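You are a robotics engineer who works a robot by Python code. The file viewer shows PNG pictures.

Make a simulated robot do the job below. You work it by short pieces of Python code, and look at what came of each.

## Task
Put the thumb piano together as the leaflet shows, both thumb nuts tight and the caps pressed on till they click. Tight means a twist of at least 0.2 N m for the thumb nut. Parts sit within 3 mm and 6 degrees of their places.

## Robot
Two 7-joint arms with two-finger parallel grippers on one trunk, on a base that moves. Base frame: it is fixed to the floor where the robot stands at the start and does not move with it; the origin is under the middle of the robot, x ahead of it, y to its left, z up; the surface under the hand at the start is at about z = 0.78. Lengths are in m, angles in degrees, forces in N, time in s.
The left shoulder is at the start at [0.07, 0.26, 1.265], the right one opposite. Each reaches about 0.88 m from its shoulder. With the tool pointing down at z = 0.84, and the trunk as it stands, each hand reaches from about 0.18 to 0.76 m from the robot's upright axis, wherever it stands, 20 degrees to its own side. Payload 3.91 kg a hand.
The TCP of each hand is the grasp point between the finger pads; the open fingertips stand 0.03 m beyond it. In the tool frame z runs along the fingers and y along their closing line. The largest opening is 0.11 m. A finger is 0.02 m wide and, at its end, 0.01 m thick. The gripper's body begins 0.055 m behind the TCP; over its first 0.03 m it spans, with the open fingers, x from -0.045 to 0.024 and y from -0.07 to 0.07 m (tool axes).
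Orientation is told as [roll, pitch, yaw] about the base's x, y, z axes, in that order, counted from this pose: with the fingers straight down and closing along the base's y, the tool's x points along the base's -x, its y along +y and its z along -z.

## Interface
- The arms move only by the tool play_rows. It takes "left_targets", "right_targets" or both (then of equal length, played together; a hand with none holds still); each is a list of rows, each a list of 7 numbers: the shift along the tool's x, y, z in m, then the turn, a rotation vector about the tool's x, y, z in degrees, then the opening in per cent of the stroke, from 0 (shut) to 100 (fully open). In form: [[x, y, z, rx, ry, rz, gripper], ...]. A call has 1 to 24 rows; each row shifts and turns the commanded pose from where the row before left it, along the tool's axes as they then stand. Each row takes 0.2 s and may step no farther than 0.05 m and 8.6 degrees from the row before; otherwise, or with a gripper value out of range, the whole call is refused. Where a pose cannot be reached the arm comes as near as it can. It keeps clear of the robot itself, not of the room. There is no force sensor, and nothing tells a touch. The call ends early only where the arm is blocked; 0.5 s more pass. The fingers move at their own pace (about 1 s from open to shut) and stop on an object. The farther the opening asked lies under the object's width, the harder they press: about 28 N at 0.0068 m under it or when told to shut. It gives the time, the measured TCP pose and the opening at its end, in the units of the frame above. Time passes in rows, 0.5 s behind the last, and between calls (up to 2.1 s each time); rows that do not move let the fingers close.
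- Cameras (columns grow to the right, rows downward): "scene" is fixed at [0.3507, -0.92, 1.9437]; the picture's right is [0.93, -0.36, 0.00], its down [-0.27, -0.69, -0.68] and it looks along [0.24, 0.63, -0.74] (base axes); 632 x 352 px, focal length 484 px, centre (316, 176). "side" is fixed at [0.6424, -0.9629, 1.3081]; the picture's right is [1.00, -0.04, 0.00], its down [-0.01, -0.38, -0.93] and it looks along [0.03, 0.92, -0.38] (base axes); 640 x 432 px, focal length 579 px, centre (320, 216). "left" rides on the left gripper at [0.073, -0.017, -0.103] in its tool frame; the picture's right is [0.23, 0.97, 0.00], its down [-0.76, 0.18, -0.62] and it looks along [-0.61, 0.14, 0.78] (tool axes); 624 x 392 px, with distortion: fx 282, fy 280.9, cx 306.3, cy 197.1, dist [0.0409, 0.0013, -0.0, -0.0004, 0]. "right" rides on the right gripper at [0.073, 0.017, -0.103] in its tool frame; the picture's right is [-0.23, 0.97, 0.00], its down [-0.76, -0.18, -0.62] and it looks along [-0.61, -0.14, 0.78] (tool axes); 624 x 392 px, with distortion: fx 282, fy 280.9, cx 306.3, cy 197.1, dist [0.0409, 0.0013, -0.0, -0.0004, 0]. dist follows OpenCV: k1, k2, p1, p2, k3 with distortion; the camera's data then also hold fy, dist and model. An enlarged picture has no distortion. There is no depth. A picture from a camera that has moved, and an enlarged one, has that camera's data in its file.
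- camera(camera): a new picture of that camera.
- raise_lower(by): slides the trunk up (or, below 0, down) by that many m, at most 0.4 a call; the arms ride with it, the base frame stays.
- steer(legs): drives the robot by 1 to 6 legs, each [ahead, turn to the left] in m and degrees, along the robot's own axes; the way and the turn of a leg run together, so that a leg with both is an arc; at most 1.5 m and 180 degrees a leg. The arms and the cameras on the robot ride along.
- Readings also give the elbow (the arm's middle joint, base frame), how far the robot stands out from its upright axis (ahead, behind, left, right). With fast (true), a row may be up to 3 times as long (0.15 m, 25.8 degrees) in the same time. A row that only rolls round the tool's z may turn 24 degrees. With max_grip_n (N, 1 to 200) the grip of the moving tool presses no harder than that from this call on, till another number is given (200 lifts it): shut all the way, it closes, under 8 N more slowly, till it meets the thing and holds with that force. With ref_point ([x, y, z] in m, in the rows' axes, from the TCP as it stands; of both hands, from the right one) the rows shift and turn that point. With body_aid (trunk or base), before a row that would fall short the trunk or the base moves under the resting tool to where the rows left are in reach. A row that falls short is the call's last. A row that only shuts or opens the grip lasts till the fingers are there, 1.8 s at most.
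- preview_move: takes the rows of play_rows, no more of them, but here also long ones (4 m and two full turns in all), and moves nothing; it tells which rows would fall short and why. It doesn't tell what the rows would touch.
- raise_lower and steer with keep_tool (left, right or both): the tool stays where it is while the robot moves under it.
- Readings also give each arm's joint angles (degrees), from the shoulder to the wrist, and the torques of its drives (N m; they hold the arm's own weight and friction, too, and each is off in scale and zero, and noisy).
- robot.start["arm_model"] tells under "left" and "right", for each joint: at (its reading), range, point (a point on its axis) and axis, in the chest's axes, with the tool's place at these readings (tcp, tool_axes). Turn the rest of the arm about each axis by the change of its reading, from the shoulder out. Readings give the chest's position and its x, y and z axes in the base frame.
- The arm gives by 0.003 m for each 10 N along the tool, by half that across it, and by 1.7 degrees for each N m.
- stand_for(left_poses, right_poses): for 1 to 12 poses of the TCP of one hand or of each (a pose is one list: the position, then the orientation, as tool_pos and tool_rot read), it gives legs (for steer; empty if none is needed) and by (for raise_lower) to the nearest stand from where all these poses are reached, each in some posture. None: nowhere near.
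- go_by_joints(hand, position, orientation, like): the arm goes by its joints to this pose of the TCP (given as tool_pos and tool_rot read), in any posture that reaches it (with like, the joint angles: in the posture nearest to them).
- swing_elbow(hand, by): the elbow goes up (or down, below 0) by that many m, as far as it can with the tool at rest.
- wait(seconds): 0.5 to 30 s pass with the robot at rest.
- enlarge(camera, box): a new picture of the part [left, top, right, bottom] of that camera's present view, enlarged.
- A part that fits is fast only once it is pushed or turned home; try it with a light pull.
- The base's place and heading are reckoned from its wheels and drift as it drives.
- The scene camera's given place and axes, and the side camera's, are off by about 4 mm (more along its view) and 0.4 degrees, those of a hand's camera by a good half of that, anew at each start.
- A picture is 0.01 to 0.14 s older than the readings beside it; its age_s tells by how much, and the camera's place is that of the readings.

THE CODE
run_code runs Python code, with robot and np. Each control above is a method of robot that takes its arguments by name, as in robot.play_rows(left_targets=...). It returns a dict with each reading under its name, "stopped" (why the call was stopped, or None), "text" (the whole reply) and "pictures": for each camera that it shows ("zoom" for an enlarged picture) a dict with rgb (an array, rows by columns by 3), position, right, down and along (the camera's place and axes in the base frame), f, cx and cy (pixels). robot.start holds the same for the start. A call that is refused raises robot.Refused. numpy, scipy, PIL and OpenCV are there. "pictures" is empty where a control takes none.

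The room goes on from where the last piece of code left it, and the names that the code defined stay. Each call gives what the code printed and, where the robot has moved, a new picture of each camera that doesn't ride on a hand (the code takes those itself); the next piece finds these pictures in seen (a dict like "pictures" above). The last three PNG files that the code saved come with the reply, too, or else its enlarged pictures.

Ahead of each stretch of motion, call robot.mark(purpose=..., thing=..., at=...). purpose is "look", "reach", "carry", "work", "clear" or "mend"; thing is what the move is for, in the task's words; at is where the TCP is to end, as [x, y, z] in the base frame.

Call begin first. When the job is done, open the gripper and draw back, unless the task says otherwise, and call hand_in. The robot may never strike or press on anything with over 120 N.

Request:
begin()

```text
The code runs in /workdir/runs/start0.
time: 0.0
left_tool_pos: [0.4109, 0.3109, 1.1086]
left_tool_rot: [0.0, 0.1, 0.1]
left_gripper_width: 0.1099
left_joint angles: [120.4, 48.9, -107.4, 130.9, -81.6, 18.8, 170.4]
left_joint torques: [14.05, -4.11, 7.65, -3.47, 0.04, -0.14, 0.25]
left_elbow: [0.3079, 0.5268, 1.3955]
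right_tool_pos: [0.3757, -0.0923, 1.2227]
right_tool_rot: [0.1, -0.1, 0.1]
right_gripper_width: 0.1099
right_joint angles: [136.3, 16.4, -100.6, 123.8, -65.6, 38.0, -158.4]
right_joint torques: [15.95, 0.99, 5.39, -3.75, 0.06, 0.18, 0.31]
right_elbow: [0.3317, -0.3368, 1.5284]
trunk travel left (down, up): [-0.775, 0.165]
robot x, y, heading: [0.0002, -0.0018, 0.1]
stands out: [0.456, 0.284, 0.599, 0.407]
chest position: [0.0007, -0.0001, 1.2646]
chest axes: [[1.0, 0.0, -0.0002], [0.0, 1.0, -0.0001], [0.0002, 0.0001, 1.0]]
at 0 s; pictures: scene, side
```

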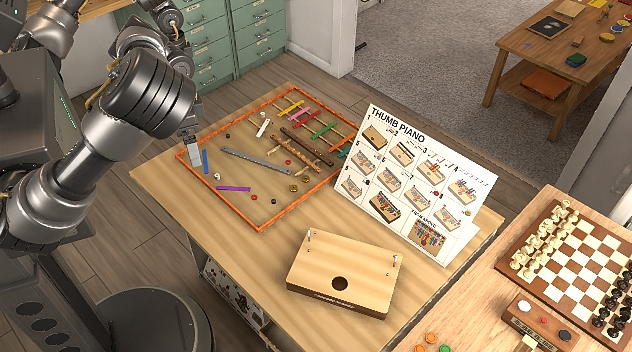

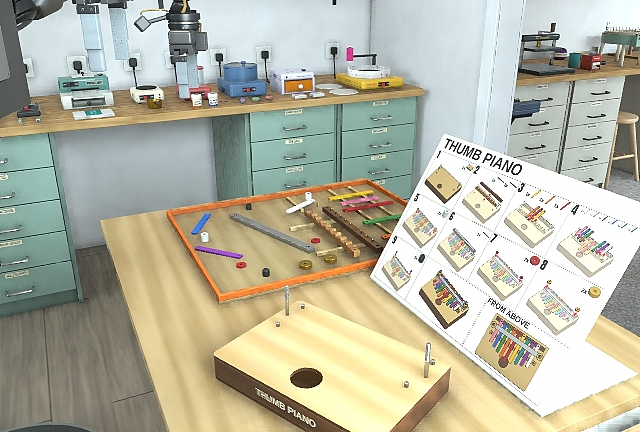

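```python
import numpy as np, cv2
from PIL import Image
print(robot.start.keys())
print(robot.start['arm_model'])
def save(p,name):
    Image.fromarray(np.asarray(p['rgb']).astype(np.uint8)).save(name)
def zoom(cam,box,name):
    r=robot.enlarge(camera=cam,box=box)
    p=r['pictures']['zoom']; save(p,name); 
    return p
p=zoom('side',[365,125,640,420],'a.png'); print(p['rgb'].shape,{k:v for k,v in p.items() if k!='rgb'})
p=zoom('scene',[330,95,505,270],'b.png'); print(p['rgb'].shape)
p=zoom('scene',[170,75,370,240],'c.png'); print(p['rgb'].shape)
```

```text
dict_keys(['stopped', 'text', 'time', 'left_tool_pos', 'left_tool_rot', 'left_gripper_width', 'left_joint angles', 'left_joint torques', 'left_elbow', 'right_tool_pos', 'right_tool_rot', 'right_gripper_width', 'right_joint angles', 'right_joint torques', 'right_elbow', 'trunk travel left (down, up)', 'robot x, y, heading', 'stands out', 'chest position', 'chest axes', 'pictures', 'arm_model'])
{'left': {'at': [120.37, 48.87, -107.35, 130.88, -81.64, 18.77, 170.44], 'range': [[-66.0, 170.0], [-23.0, 147.0], [-147.0, 147.0], [2.0, 144.0], [-84.0, 84.0], [-115.0, 115.0], [-172.0, 172.0]], 'point': [[0.0698, 0.1876, 0.0001], [0.0698, 0.26, 0.0001], [0.1342, 0.3455, 0.0379], [0.3084, 0.5255, 0.1293], [0.3865, 0.3059, 0.1074], [0.411, 0.31, 0.0339], [0.411, 0.31, -0.0211]], 'axis': [[0.0, -1.0, -0.0001], [-0.5057, -0.0001, 0.8627], [-0.5675, -0.7532, -0.3327], [0.2889, 0.1963, -0.937], [-0.9337, -0.1585, -0.3211], [-0.1673, 0.9859, -0.0002], [0.0007, 0.0004, 1.0]], 'slides': [False, False, False, False, False, False, False], 'tcp': [0.4109, 0.31, -0.1561], 'tool_axes': [[-1.0, -0.0013, 0.0007], [-0.0013, 1.0, -0.0004], [-0.0007, -0.0004, -1.0]]}, 'right': {'at': [136.33, 16.43, -100.65, 123.79, -65.57, 38.05, -158.42], 'range':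 [[-66.0, 170.0], [-23.0, 147.0], [-147.0, 147.0], [2.0, 144.0], [-84.0, 84.0], [-115.0, 115.0], [-172.0, 172.0]], 'point': [[0.0698, -0.1879, 0.0001], [0.0698, -0.2603, 0.0001], [0.145, -0.2924, 0.0788], [0.3305, -0.3381, 0.2649], [0.3305, -0.1109, 0.2087], [0.375, -0.0932, 0.1477], [0.3751, -0.0931, 0.0927]], 'axis': [[0.0, -1.0, -0.0001], [0.7234, 0.0001, -0.6904], [0.6622, -0.283, 0.6938], [-0.6748, 0.1771, 0.7164], [0.7315, 0.2891, 0.6176], [-0.3681, 0.9298, 0.0008], [0.0012, 0.0013, -1.0]], 'slides': [False, False, False, False, False, False, False], 'tcp': [0.3752, -0.0929, -0.0423], 'tool_axes': [[-1.0, -0.0003, -0.0012], [-0.0003, 1.0, 0.0013], [0.0012, 0.0013, -1.0]]}}
(432, 640, 3) {'position': array([ 0.6424, -0.9629,  1.3081]), 'right': array([ 0.9994, -0.0351,  0.    ]), 'down': array([-0.0133, -0.3793, -0.9252]), 'along': array([ 0.0324,  0.9246, -0.3795]), 'f': 848.5, 'cx': 171.4, 'cy': 133.3, 'age_s': 0.019}
(352, 632, 3)
(352, 632, 3)
at 0 s; pictures: a.png, b.png, c.png
```

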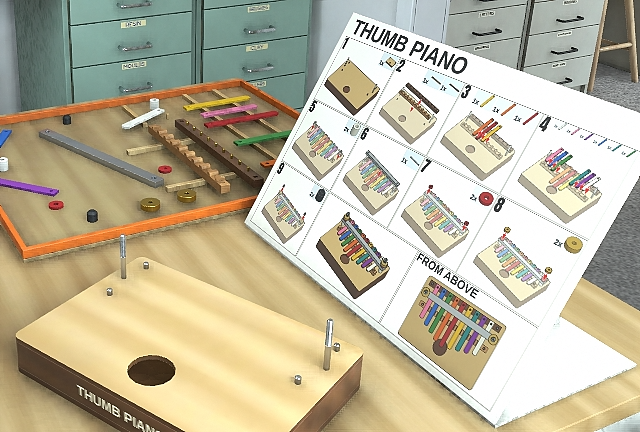

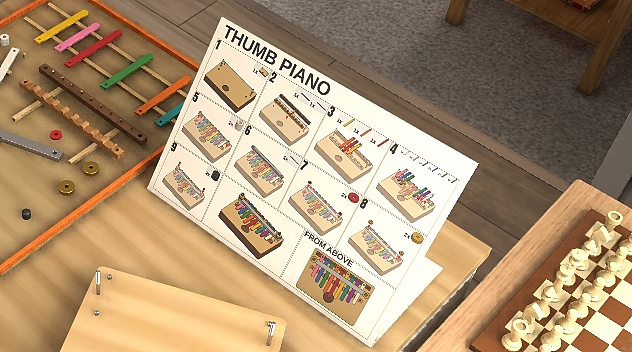

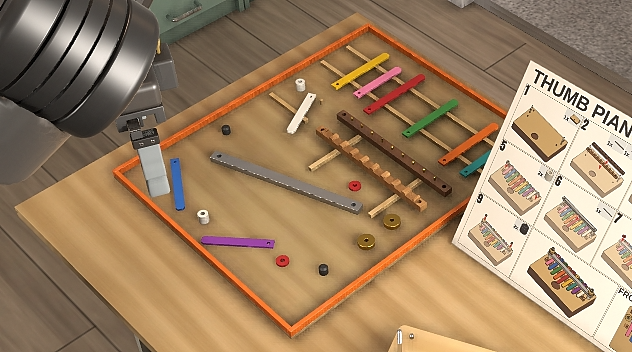

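```python
def zz(cam,c,w,name=None,scale=2):
    W,H={'side':(640,432),'scene':(632,352),'left':(624,392),'right':(624,392)}[cam]
    h=w*H/W
    r=robot.enlarge(camera=cam,box=[int(c[0]-w/2),int(c[1]-h/2),int(c[0]+w/2),int(c[1]+h/2)])
    p=r['pictures']['zoom']
    if name:
        im=Image.fromarray(np.asarray(p['rgb']).astype(np.uint8)); im=im.resize((im.width*scale,im.height*scale),Image.LANCZOS); im.save(name)
    return p
zz('side',(468,187),106,'a.png');zz('side',(545,216),106,'b.png');zz('side',(590,240),100,'c.png')
```

```text
at 0 s; pictures: a.png, b.png, c.png
```

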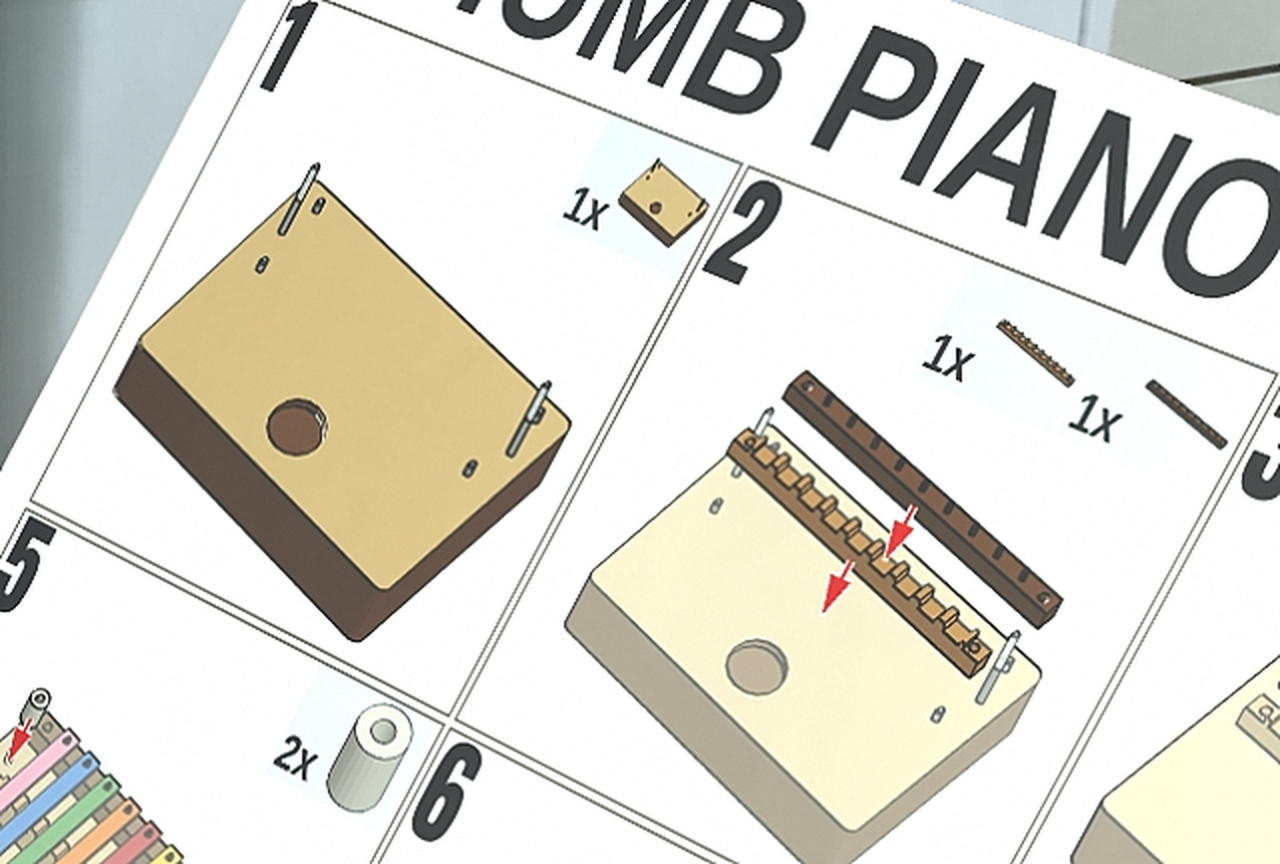

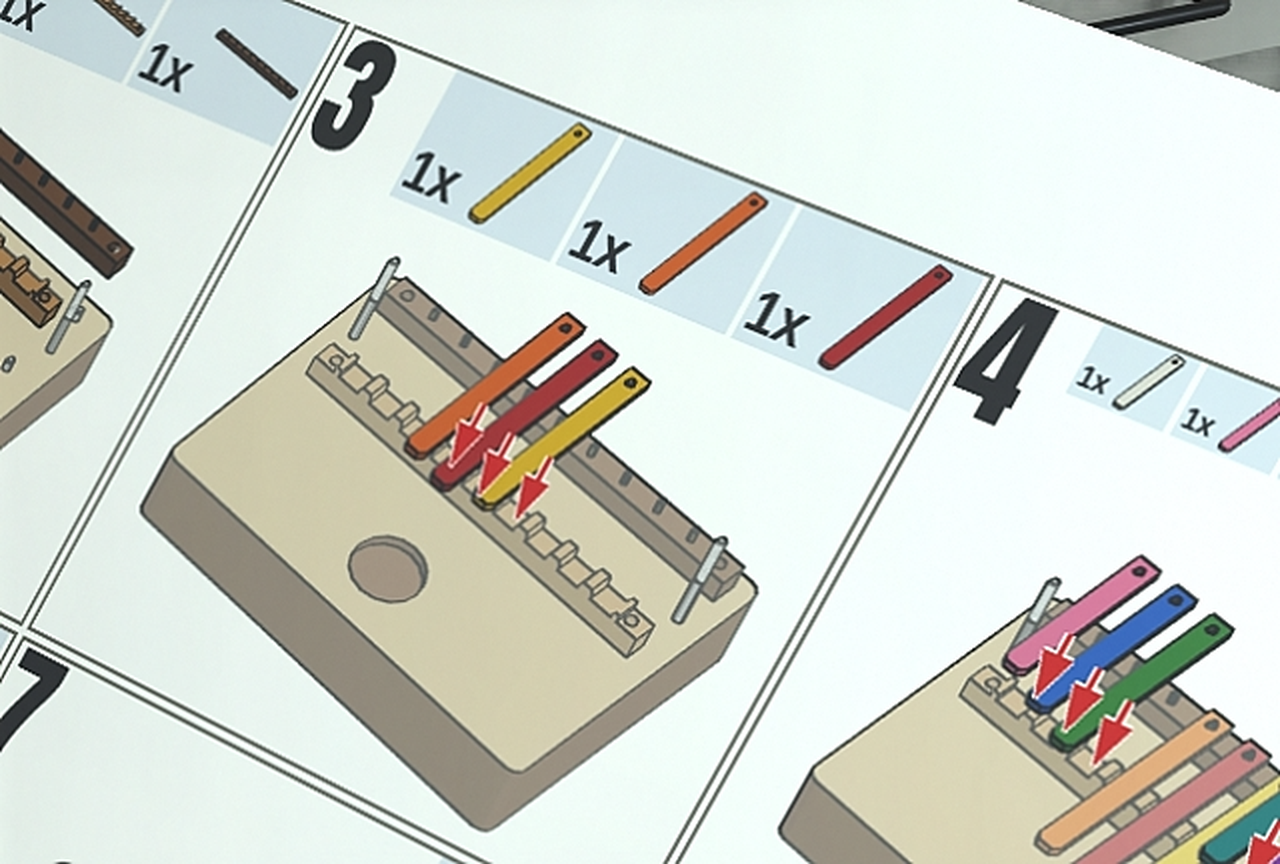

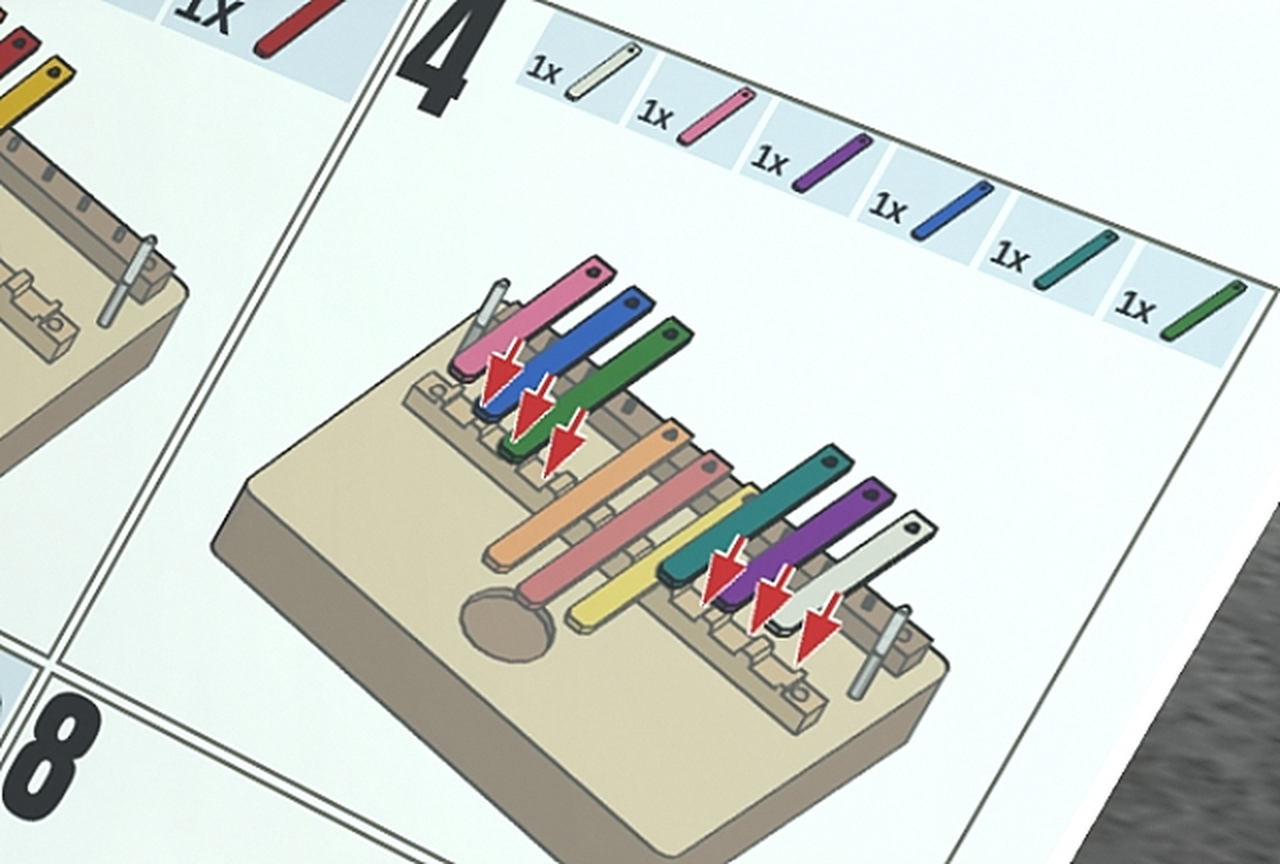

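```python
zz('side',(444,234),106,'a.png');zz('side',(515,272),106,'b.png');zz('side',(562,306),100,'c.png')
```

```text
at 0 s; pictures: a.png, b.png, c.png
```

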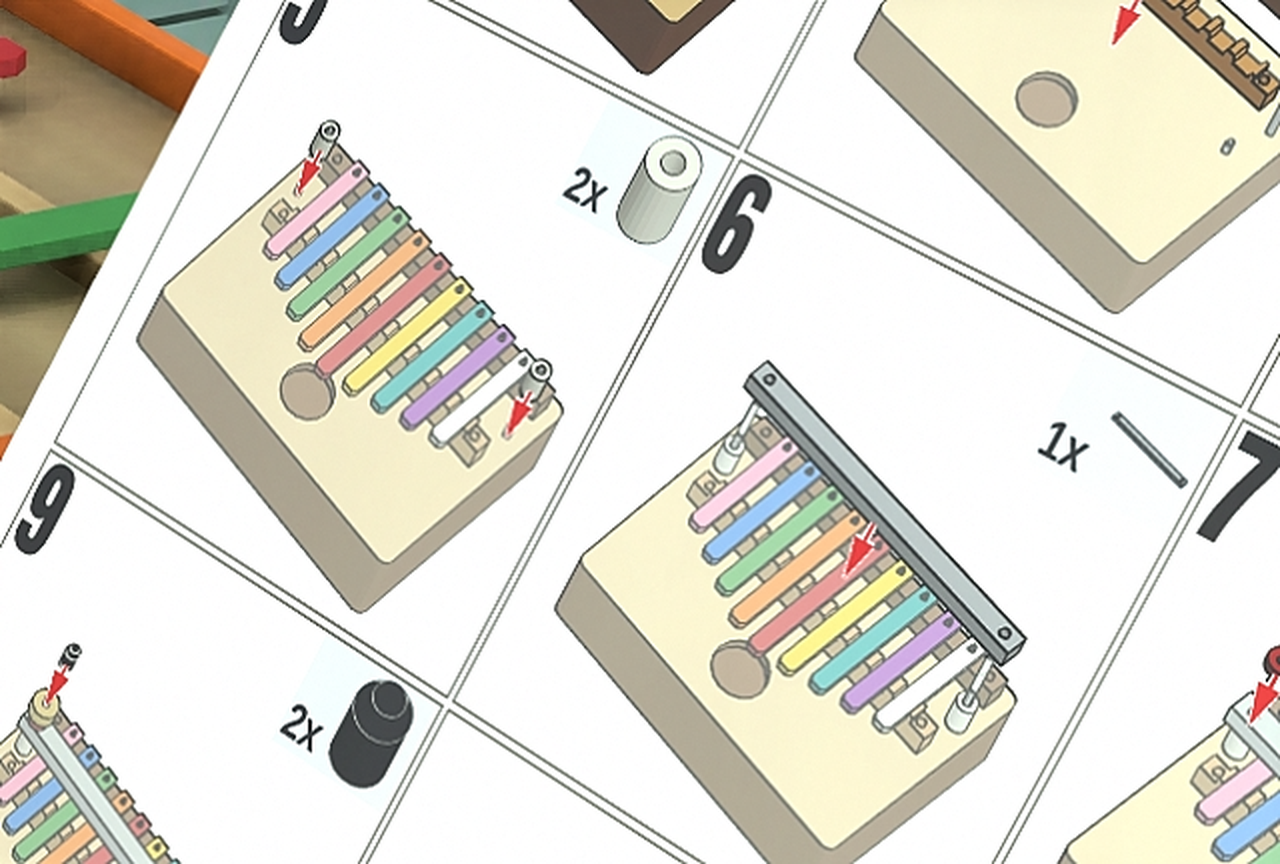

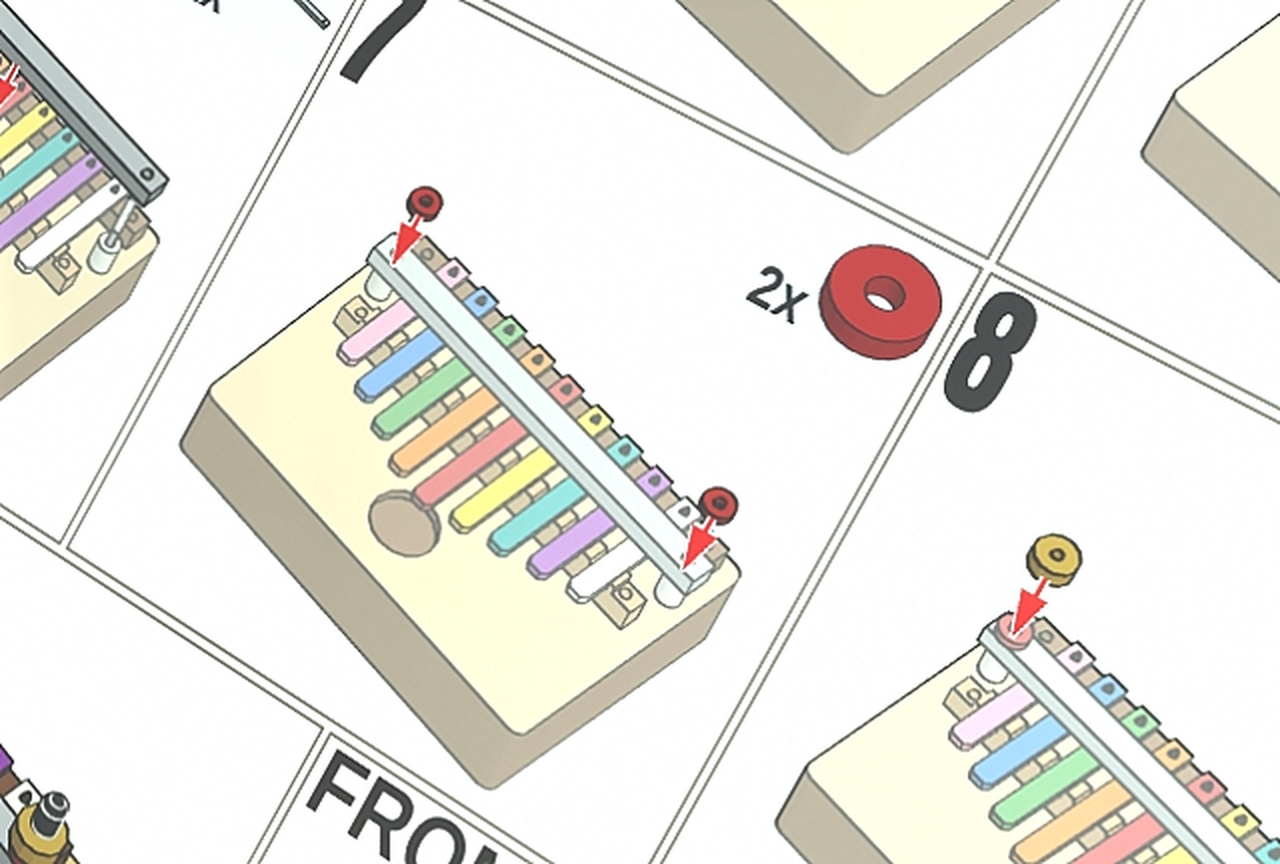

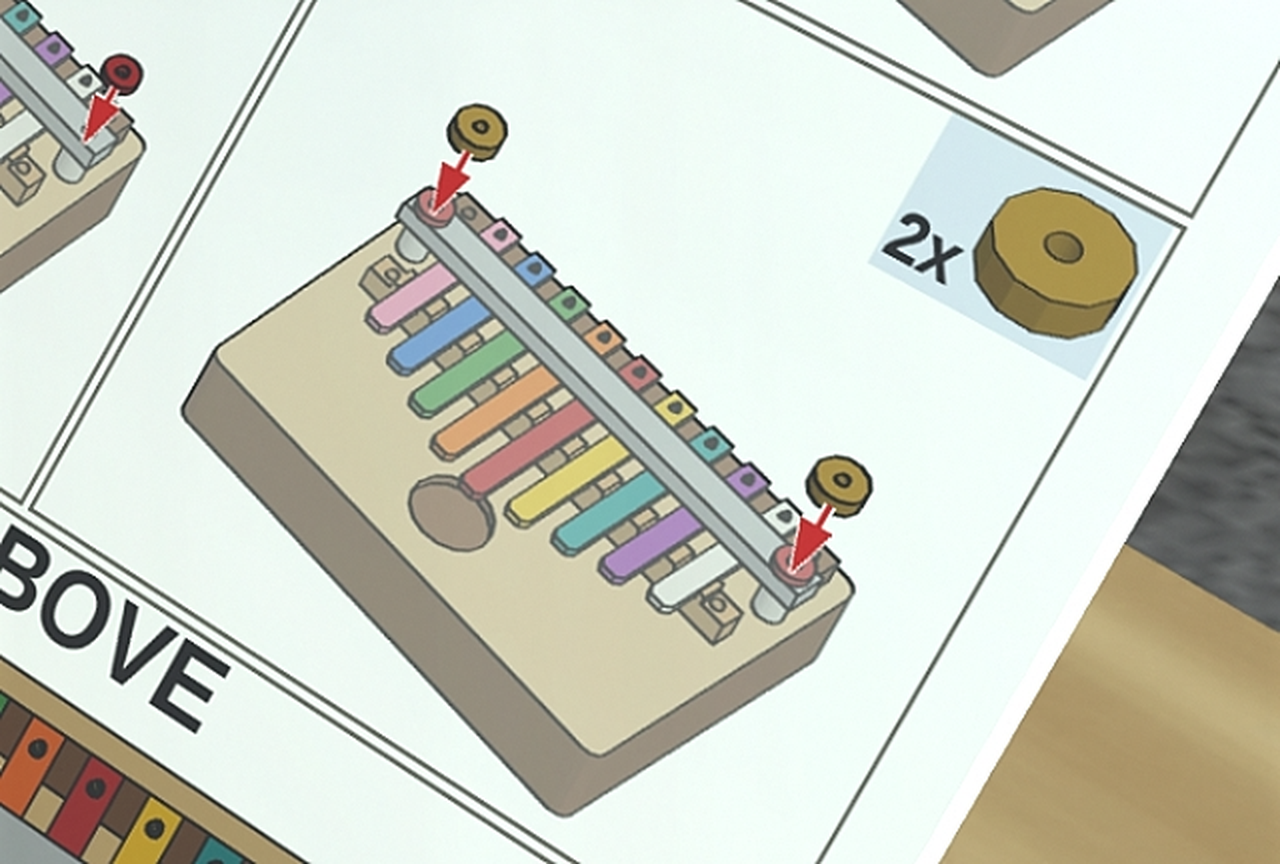

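```python
zz('side',(425,285),106,'a.png');zz('side',(510,345),130,'b.png');zz('scene',(429,235),70,'c.png')
```

```text
at 0 s; pictures: a.png, b.png, c.png
```

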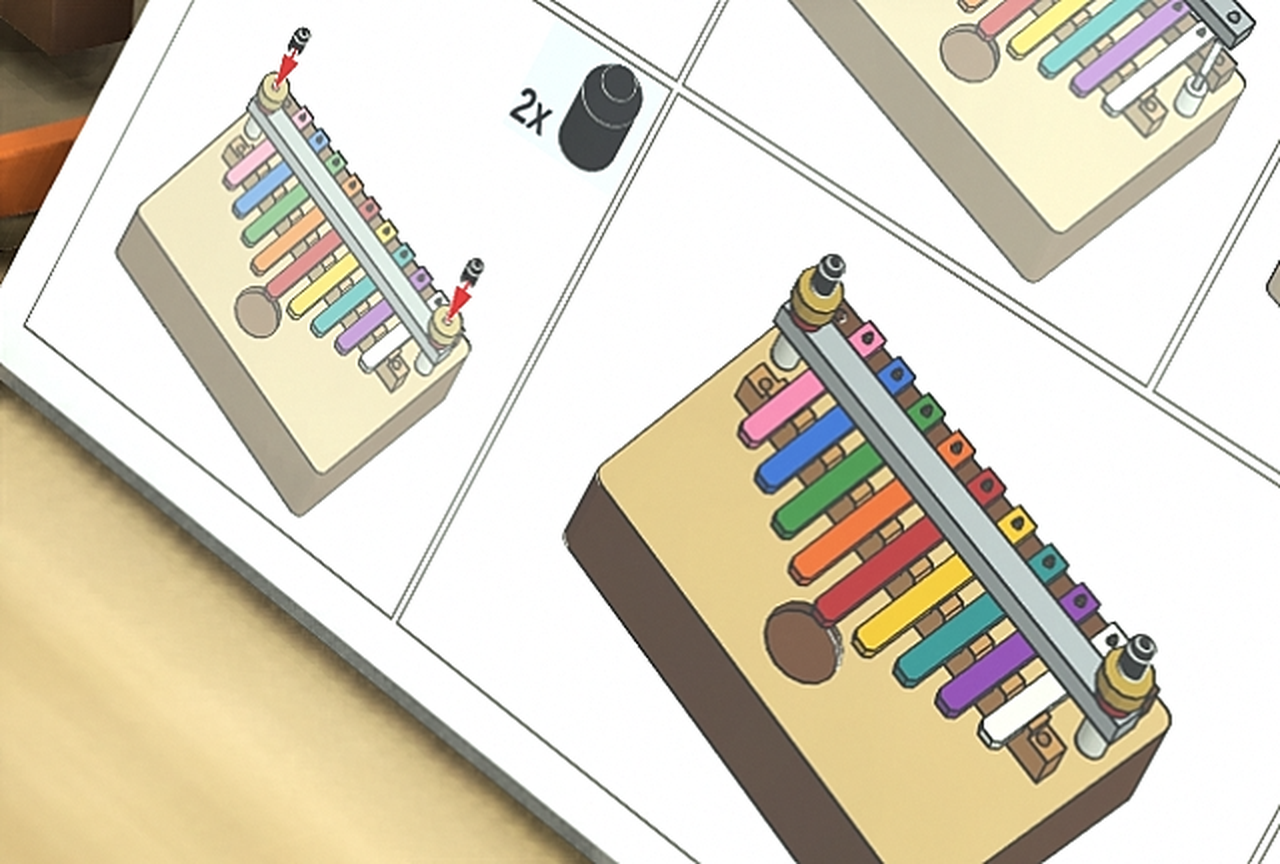

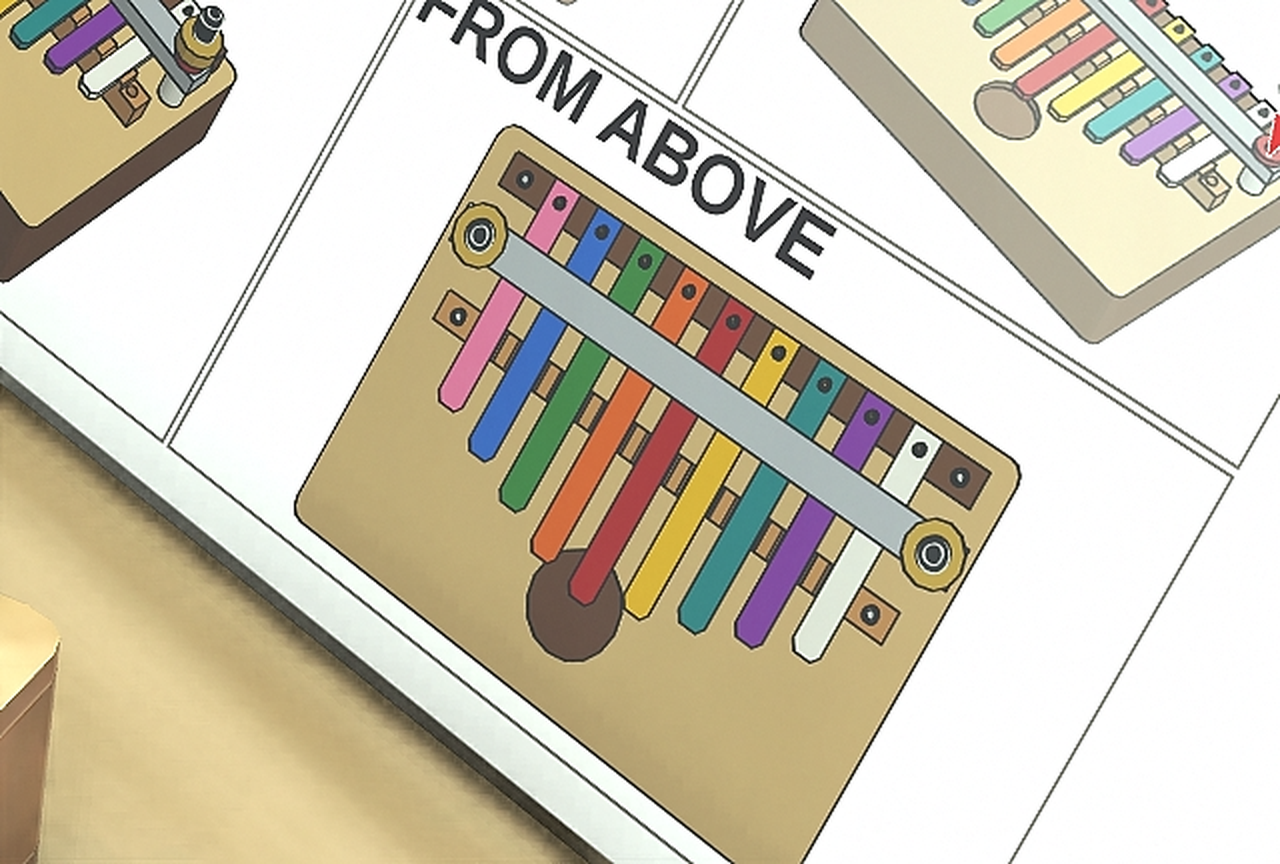

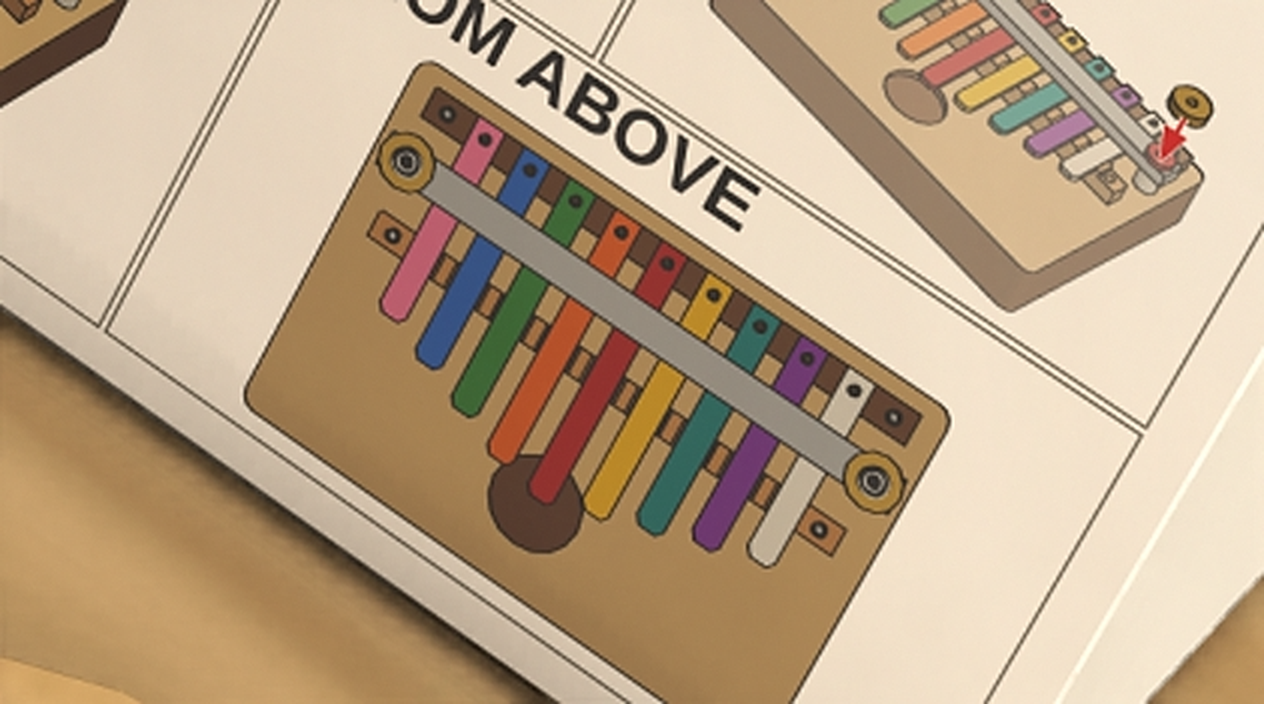

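```python
P={}
P['s_box']=zz('side',(335,355),260,'a.png');P['c_box']=zz('scene',(345,272),170,'b.png');P['s_tray']=zz('side',(290,238),260,'c.png')
```

```text
Traceback (most recent call last):
  File "code5", line 2, in <module>
    P['s_box']=zz('side',(335,355),260,'a.png');P['c_box']=zz('scene',(345,272),170,'b.png');P['s_tray']=zz('side',(290,238),260,'c.png')
               ~~^^^^^^^^^^^^^^^^^^^^^^^^^^^^^^
  File "code2", line 4, in zz
    r=robot.enlarge(camera=cam,box=[int(c[0]-w/2),int(c[1]-h/2),int(c[0]+w/2),int(c[1]+h/2)])
Refused: 442 is not a number from 0 to 432
at 0 s; pictures: none, as the robot has not moved
```

```python
P['c_tray1']=zz('scene',(308,130),110,'a.png')
for h,n in (('left','b.png'),('right','c.png')):
    r=robot.camera(camera=h); p=r['pictures'][h]; P[h+'0']=p
    im=Image.fromarray(p['rgb']); im.resize((im.width*2,im.height*2),Image.LANCZOS).save(n)
    print({k:v for k,v in p.items() if k!='rgb'})
```

```text
{'position': array([0.338 , 0.293 , 1.2122]), 'right': array([-0.2296,  0.9733, -0.0018]), 'down': array([0.7623, 0.181 , 0.6214]), 'along': array([ 0.6051,  0.1413, -0.7835]), 'f': 282.0, 'cx': 306.3, 'cy': 197.1, 'fy': 280.9, 'dist': array([ 0.0409,  0.0013, -0.    , -0.0004,  0.    ]), 'model': 'radial', 'age_s': 0.022}
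{'position': array([ 0.3018, -0.0757,  1.3247]), 'right': array([0.2282, 0.9736, 0.    ]), 'down': array([ 0.7612, -0.1784,  0.6235]), 'along': array([ 0.6071, -0.1422, -0.7818]), 'f': 282.0, 'cx': 306.3, 'cy': 197.1, 'fy': 280.9, 'dist': array([ 0.0409,  0.0013, -0.    , -0.0004,  0.    ]), 'model': 'radial', 'age_s': 0.023}
at 0 s; pictures: a.png, b.png, c.png
```

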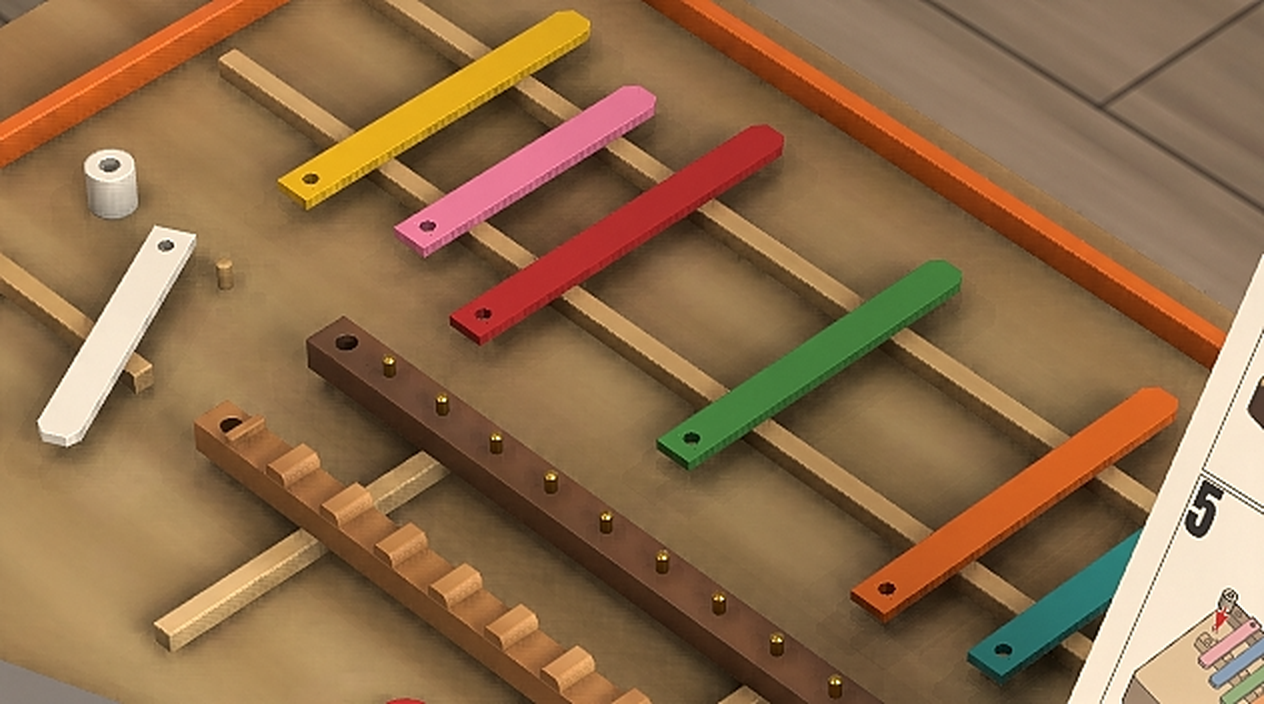

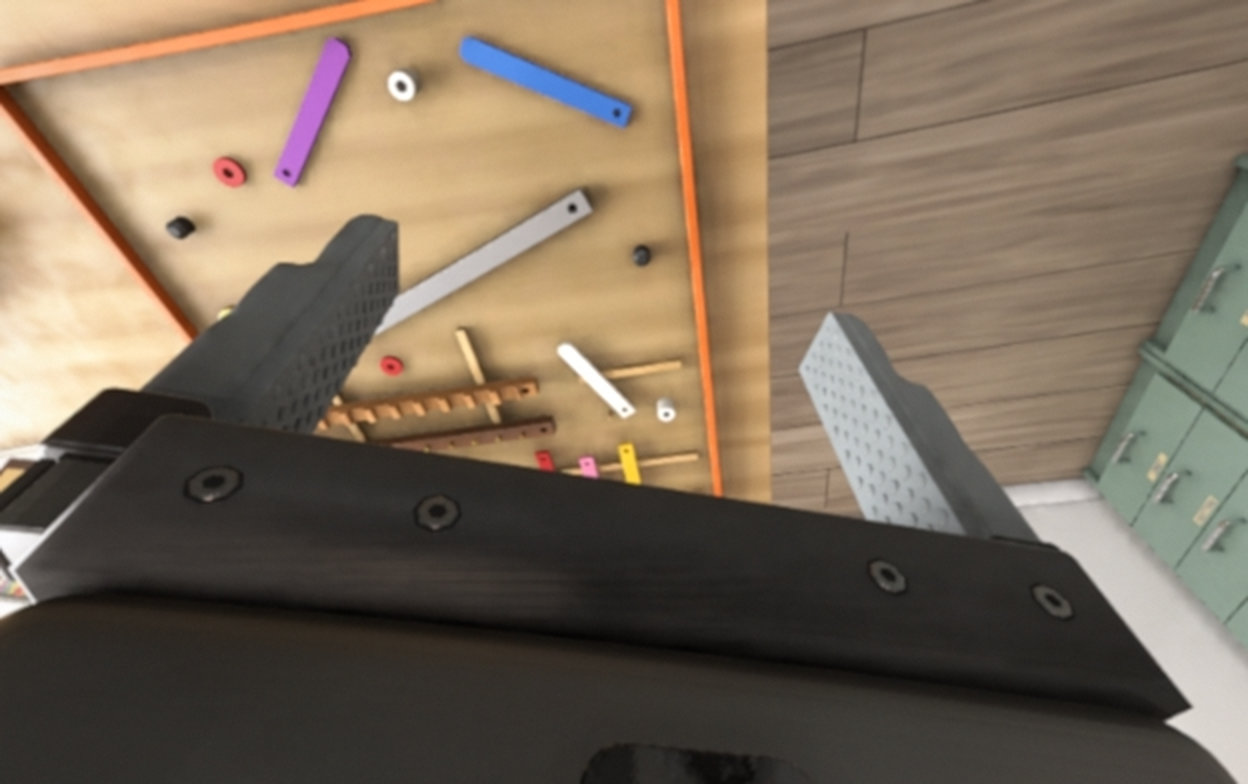

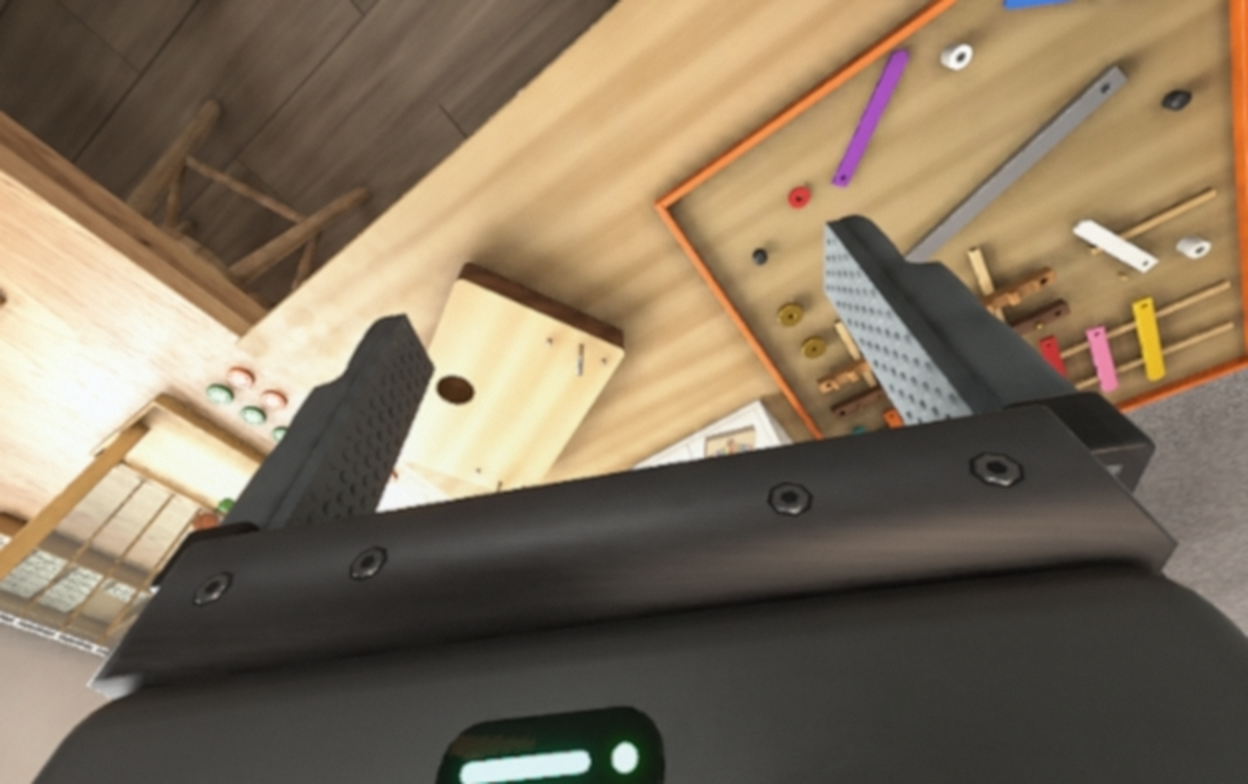

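```python
def zz(cam,c,w,name=None,scale=2):
    W,H={'side':(640,432),'scene':(632,352),'left':(624,392),'right':(624,392)}[cam]
    h=w*H/W
    l=int(round(min(max(c[0]-w/2,0),W-w))); t=int(round(min(max(c[1]-h/2,0),H-h-0.5)))
    r=robot.enlarge(camera=cam,box=[l,t,min(W,int(l+w)),min(H,int(round(t+h)))])
    p=r['pictures']['zoom']
    if name:
        im=Image.fromarray(np.asarray(p['rgb']).astype(np.uint8)); im=im.resize((im.width*scale,im.height*scale),Image.LANCZOS); im.save(name)
    p['scale']=scale
    return p
P['s_box']=zz('side',(335,355),260,'a.png');P['c_box']=zz('scene',(345,272),170,'b.png');P['s_tray']=zz('side',(290,238),260,'c.png')
```

```text
at 0 s; pictures: a.png, b.png, c.png
```

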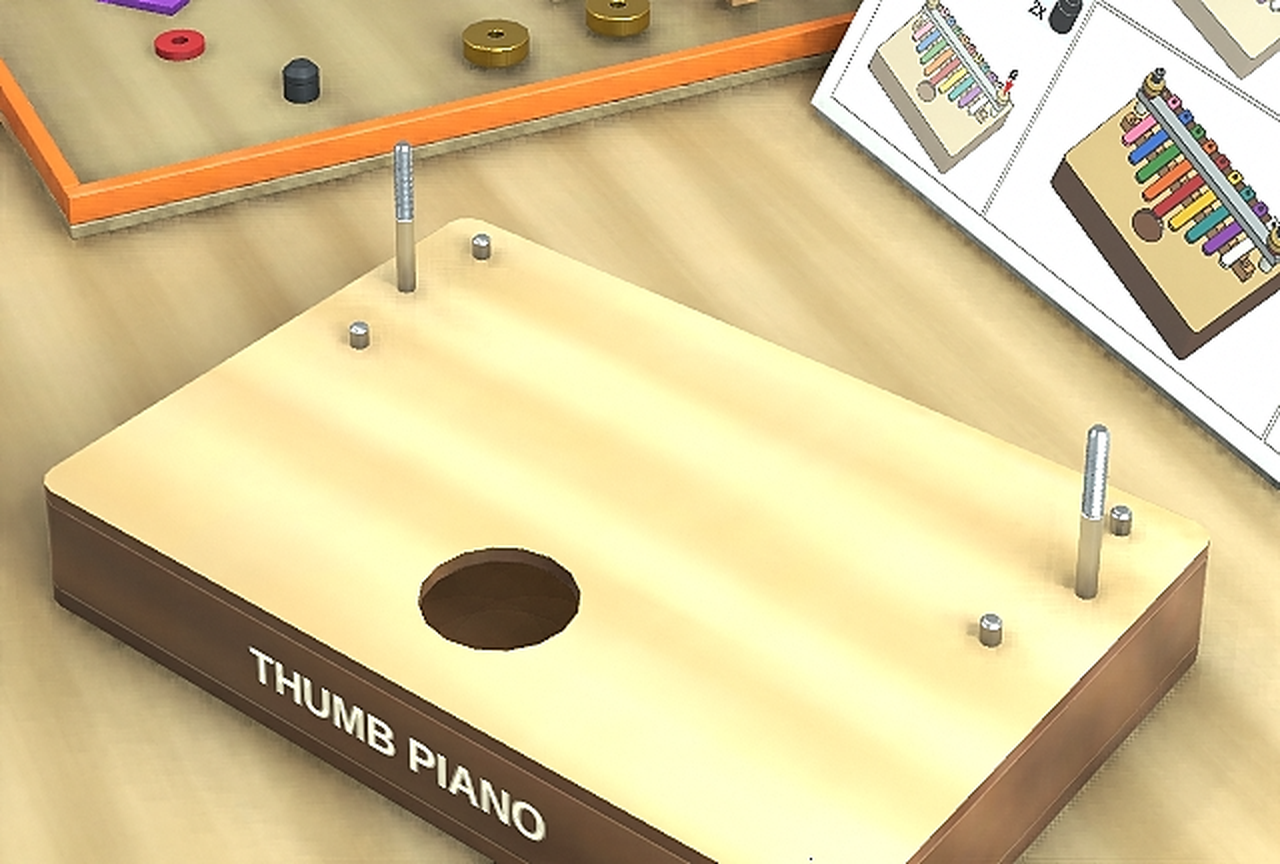

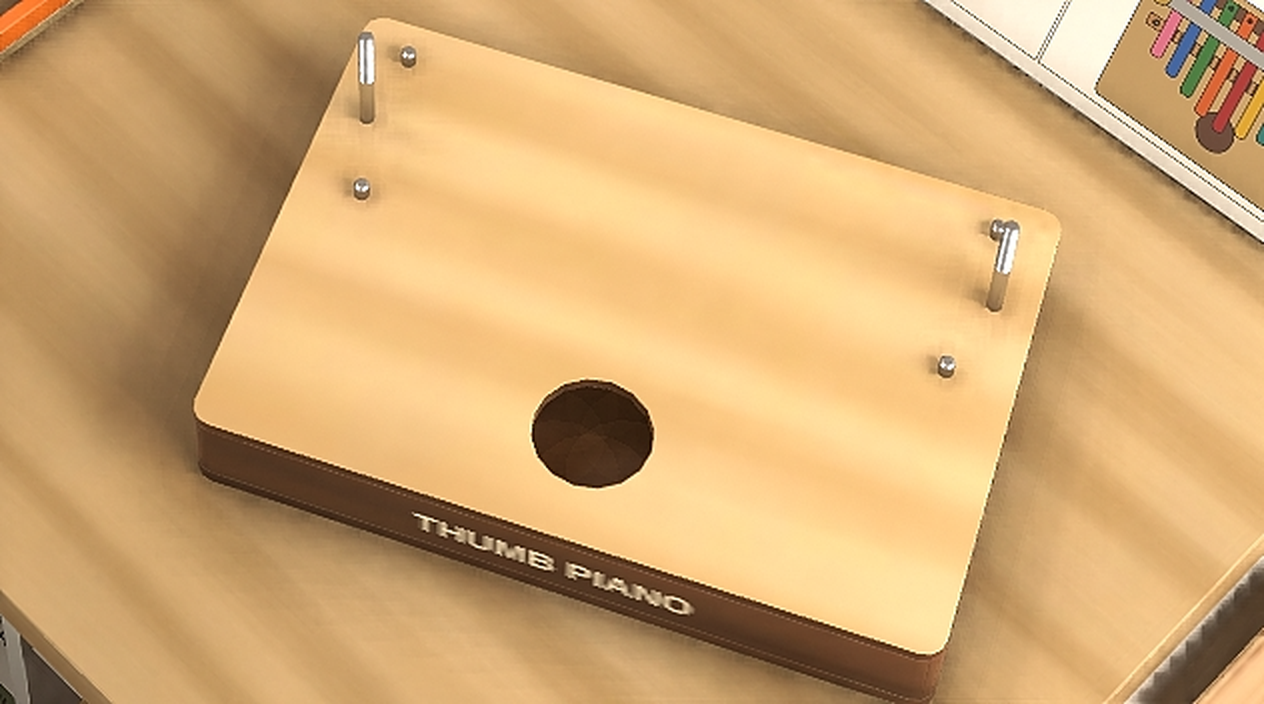

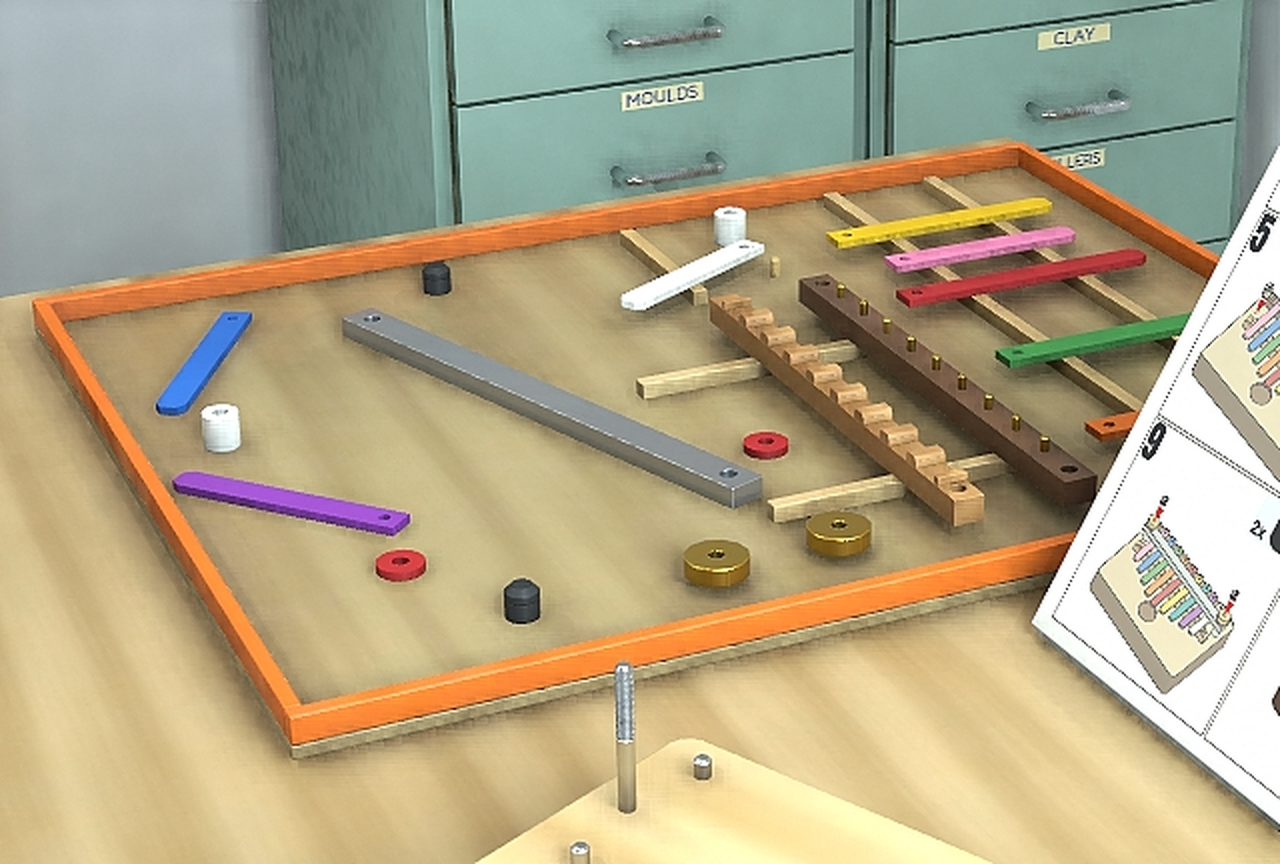

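```python
from scipy.spatial.transform import Rotation as Rot
from scipy.optimize import least_squares
np.set_printoptions(precision=4,suppress=True,linewidth=160)
def Rc(p): return np.stack([p['right'],p['down'],p['along']],1).astype(float)
def ray(p,u,v,s=None):
    s=p.get('scale',1) if s is None else s
    u=u/s;v=v/s
    x=(u-p['cx'])/p['f'];y=(v-p['cy'])/p.get('fy',p['f'])
    if 'dist' in p and p['dist'] is not None and np.any(p['dist']):
        x,y=cv2.undistortPoints(np.array([[[x,y]]],float),np.eye(3),np.array(p['dist'],float))[0,0]
    d=Rc(p)@np.array([x,y,1.]); return np.array(p['position'],float),d/np.linalg.norm(d)
def tri(obs):
    A=np.zeros((3,3));b=np.zeros(3);rs=[]
    for p,u,v in obs:
        o,d=ray(p,u,v);M=np.eye(3)-np.outer(d,d);A+=M;b+=M@o;rs.append((o,M))
    X=np.linalg.solve(A,b)
    return X,[round(float(np.linalg.norm(M@(X-o)))*1000,1) for o,M in rs]
def onz(p,u,v,z):
    o,d=ray(p,u,v);return o+d*(z-o[2])/d[2]
for k in P: print(k,P[k]['f'],P[k]['cx'],P[k]['cy'],P[k]['along'])
a,b=P['s_box'],P['c_box']
for n,ua,ub in [('studL base',(406,289),(367,120)),('studL top',(403,143),(366,34)),('studR base',(1086,595),(994,307)),('studR top',(1099,426),(1010,223)),
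  ('pinBL',(481,238),(408,51)),('pinFL',(359,326),(361,183)),('pinBR',(1122,510),(997,224)),('pinFR',(991,619),(947,361)),('hole',(499,598),(593,433))]:
    print(n,*tri([(a,*ua),(b,*ub)]))
P['c_tray2']=zz('scene',(245,180),110,'a.png')
P['c_tray3']=zz('scene',(305,170),110,'b.png')
P['s_white']=zz('side',(305,205),60,'c.png')
```

```text
c_tray1 2778.2 362.0 443.2 [ 0.2439  0.6299 -0.7373]
left0 282.0 306.3 197.1 [ 0.6051  0.1413 -0.7835]
right0 282.0 306.3 197.1 [ 0.6071 -0.1422 -0.7818]
s_box 1422.2 283.2 -98.2 [ 0.0324  0.9246 -0.3795]
c_box 1791.7 208.5 -181.6 [ 0.2439  0.6299 -0.7373]
s_tray 1422.2 393.6 162.0 [ 0.0324  0.9246 -0.3795]
studL base [ 0.6169 -0.1845  0.8216] [2.1, 2.1]
studL top [ 0.6173 -0.1829  0.8737] [1.7, 1.7]
studR base [ 0.8011 -0.3432  0.8212] [2.7, 2.7]
studR top [ 0.8011 -0.3419  0.8741] [2.7, 2.7]
pinBL [ 0.641  -0.1647  0.828 ] [1.9, 1.9]
pinFL [ 0.6033 -0.2138  0.8271] [1.8, 1.8]
pinBR [ 0.8161 -0.3155  0.8278] [3.0, 3.0]
pinFR [ 0.7723 -0.3604  0.8276] [2.5, 2.5]
hole [ 0.6445 -0.3374  0.82  ] [1.9, 1.9]
at 0 s; pictures: a.png, b.png, c.png
```

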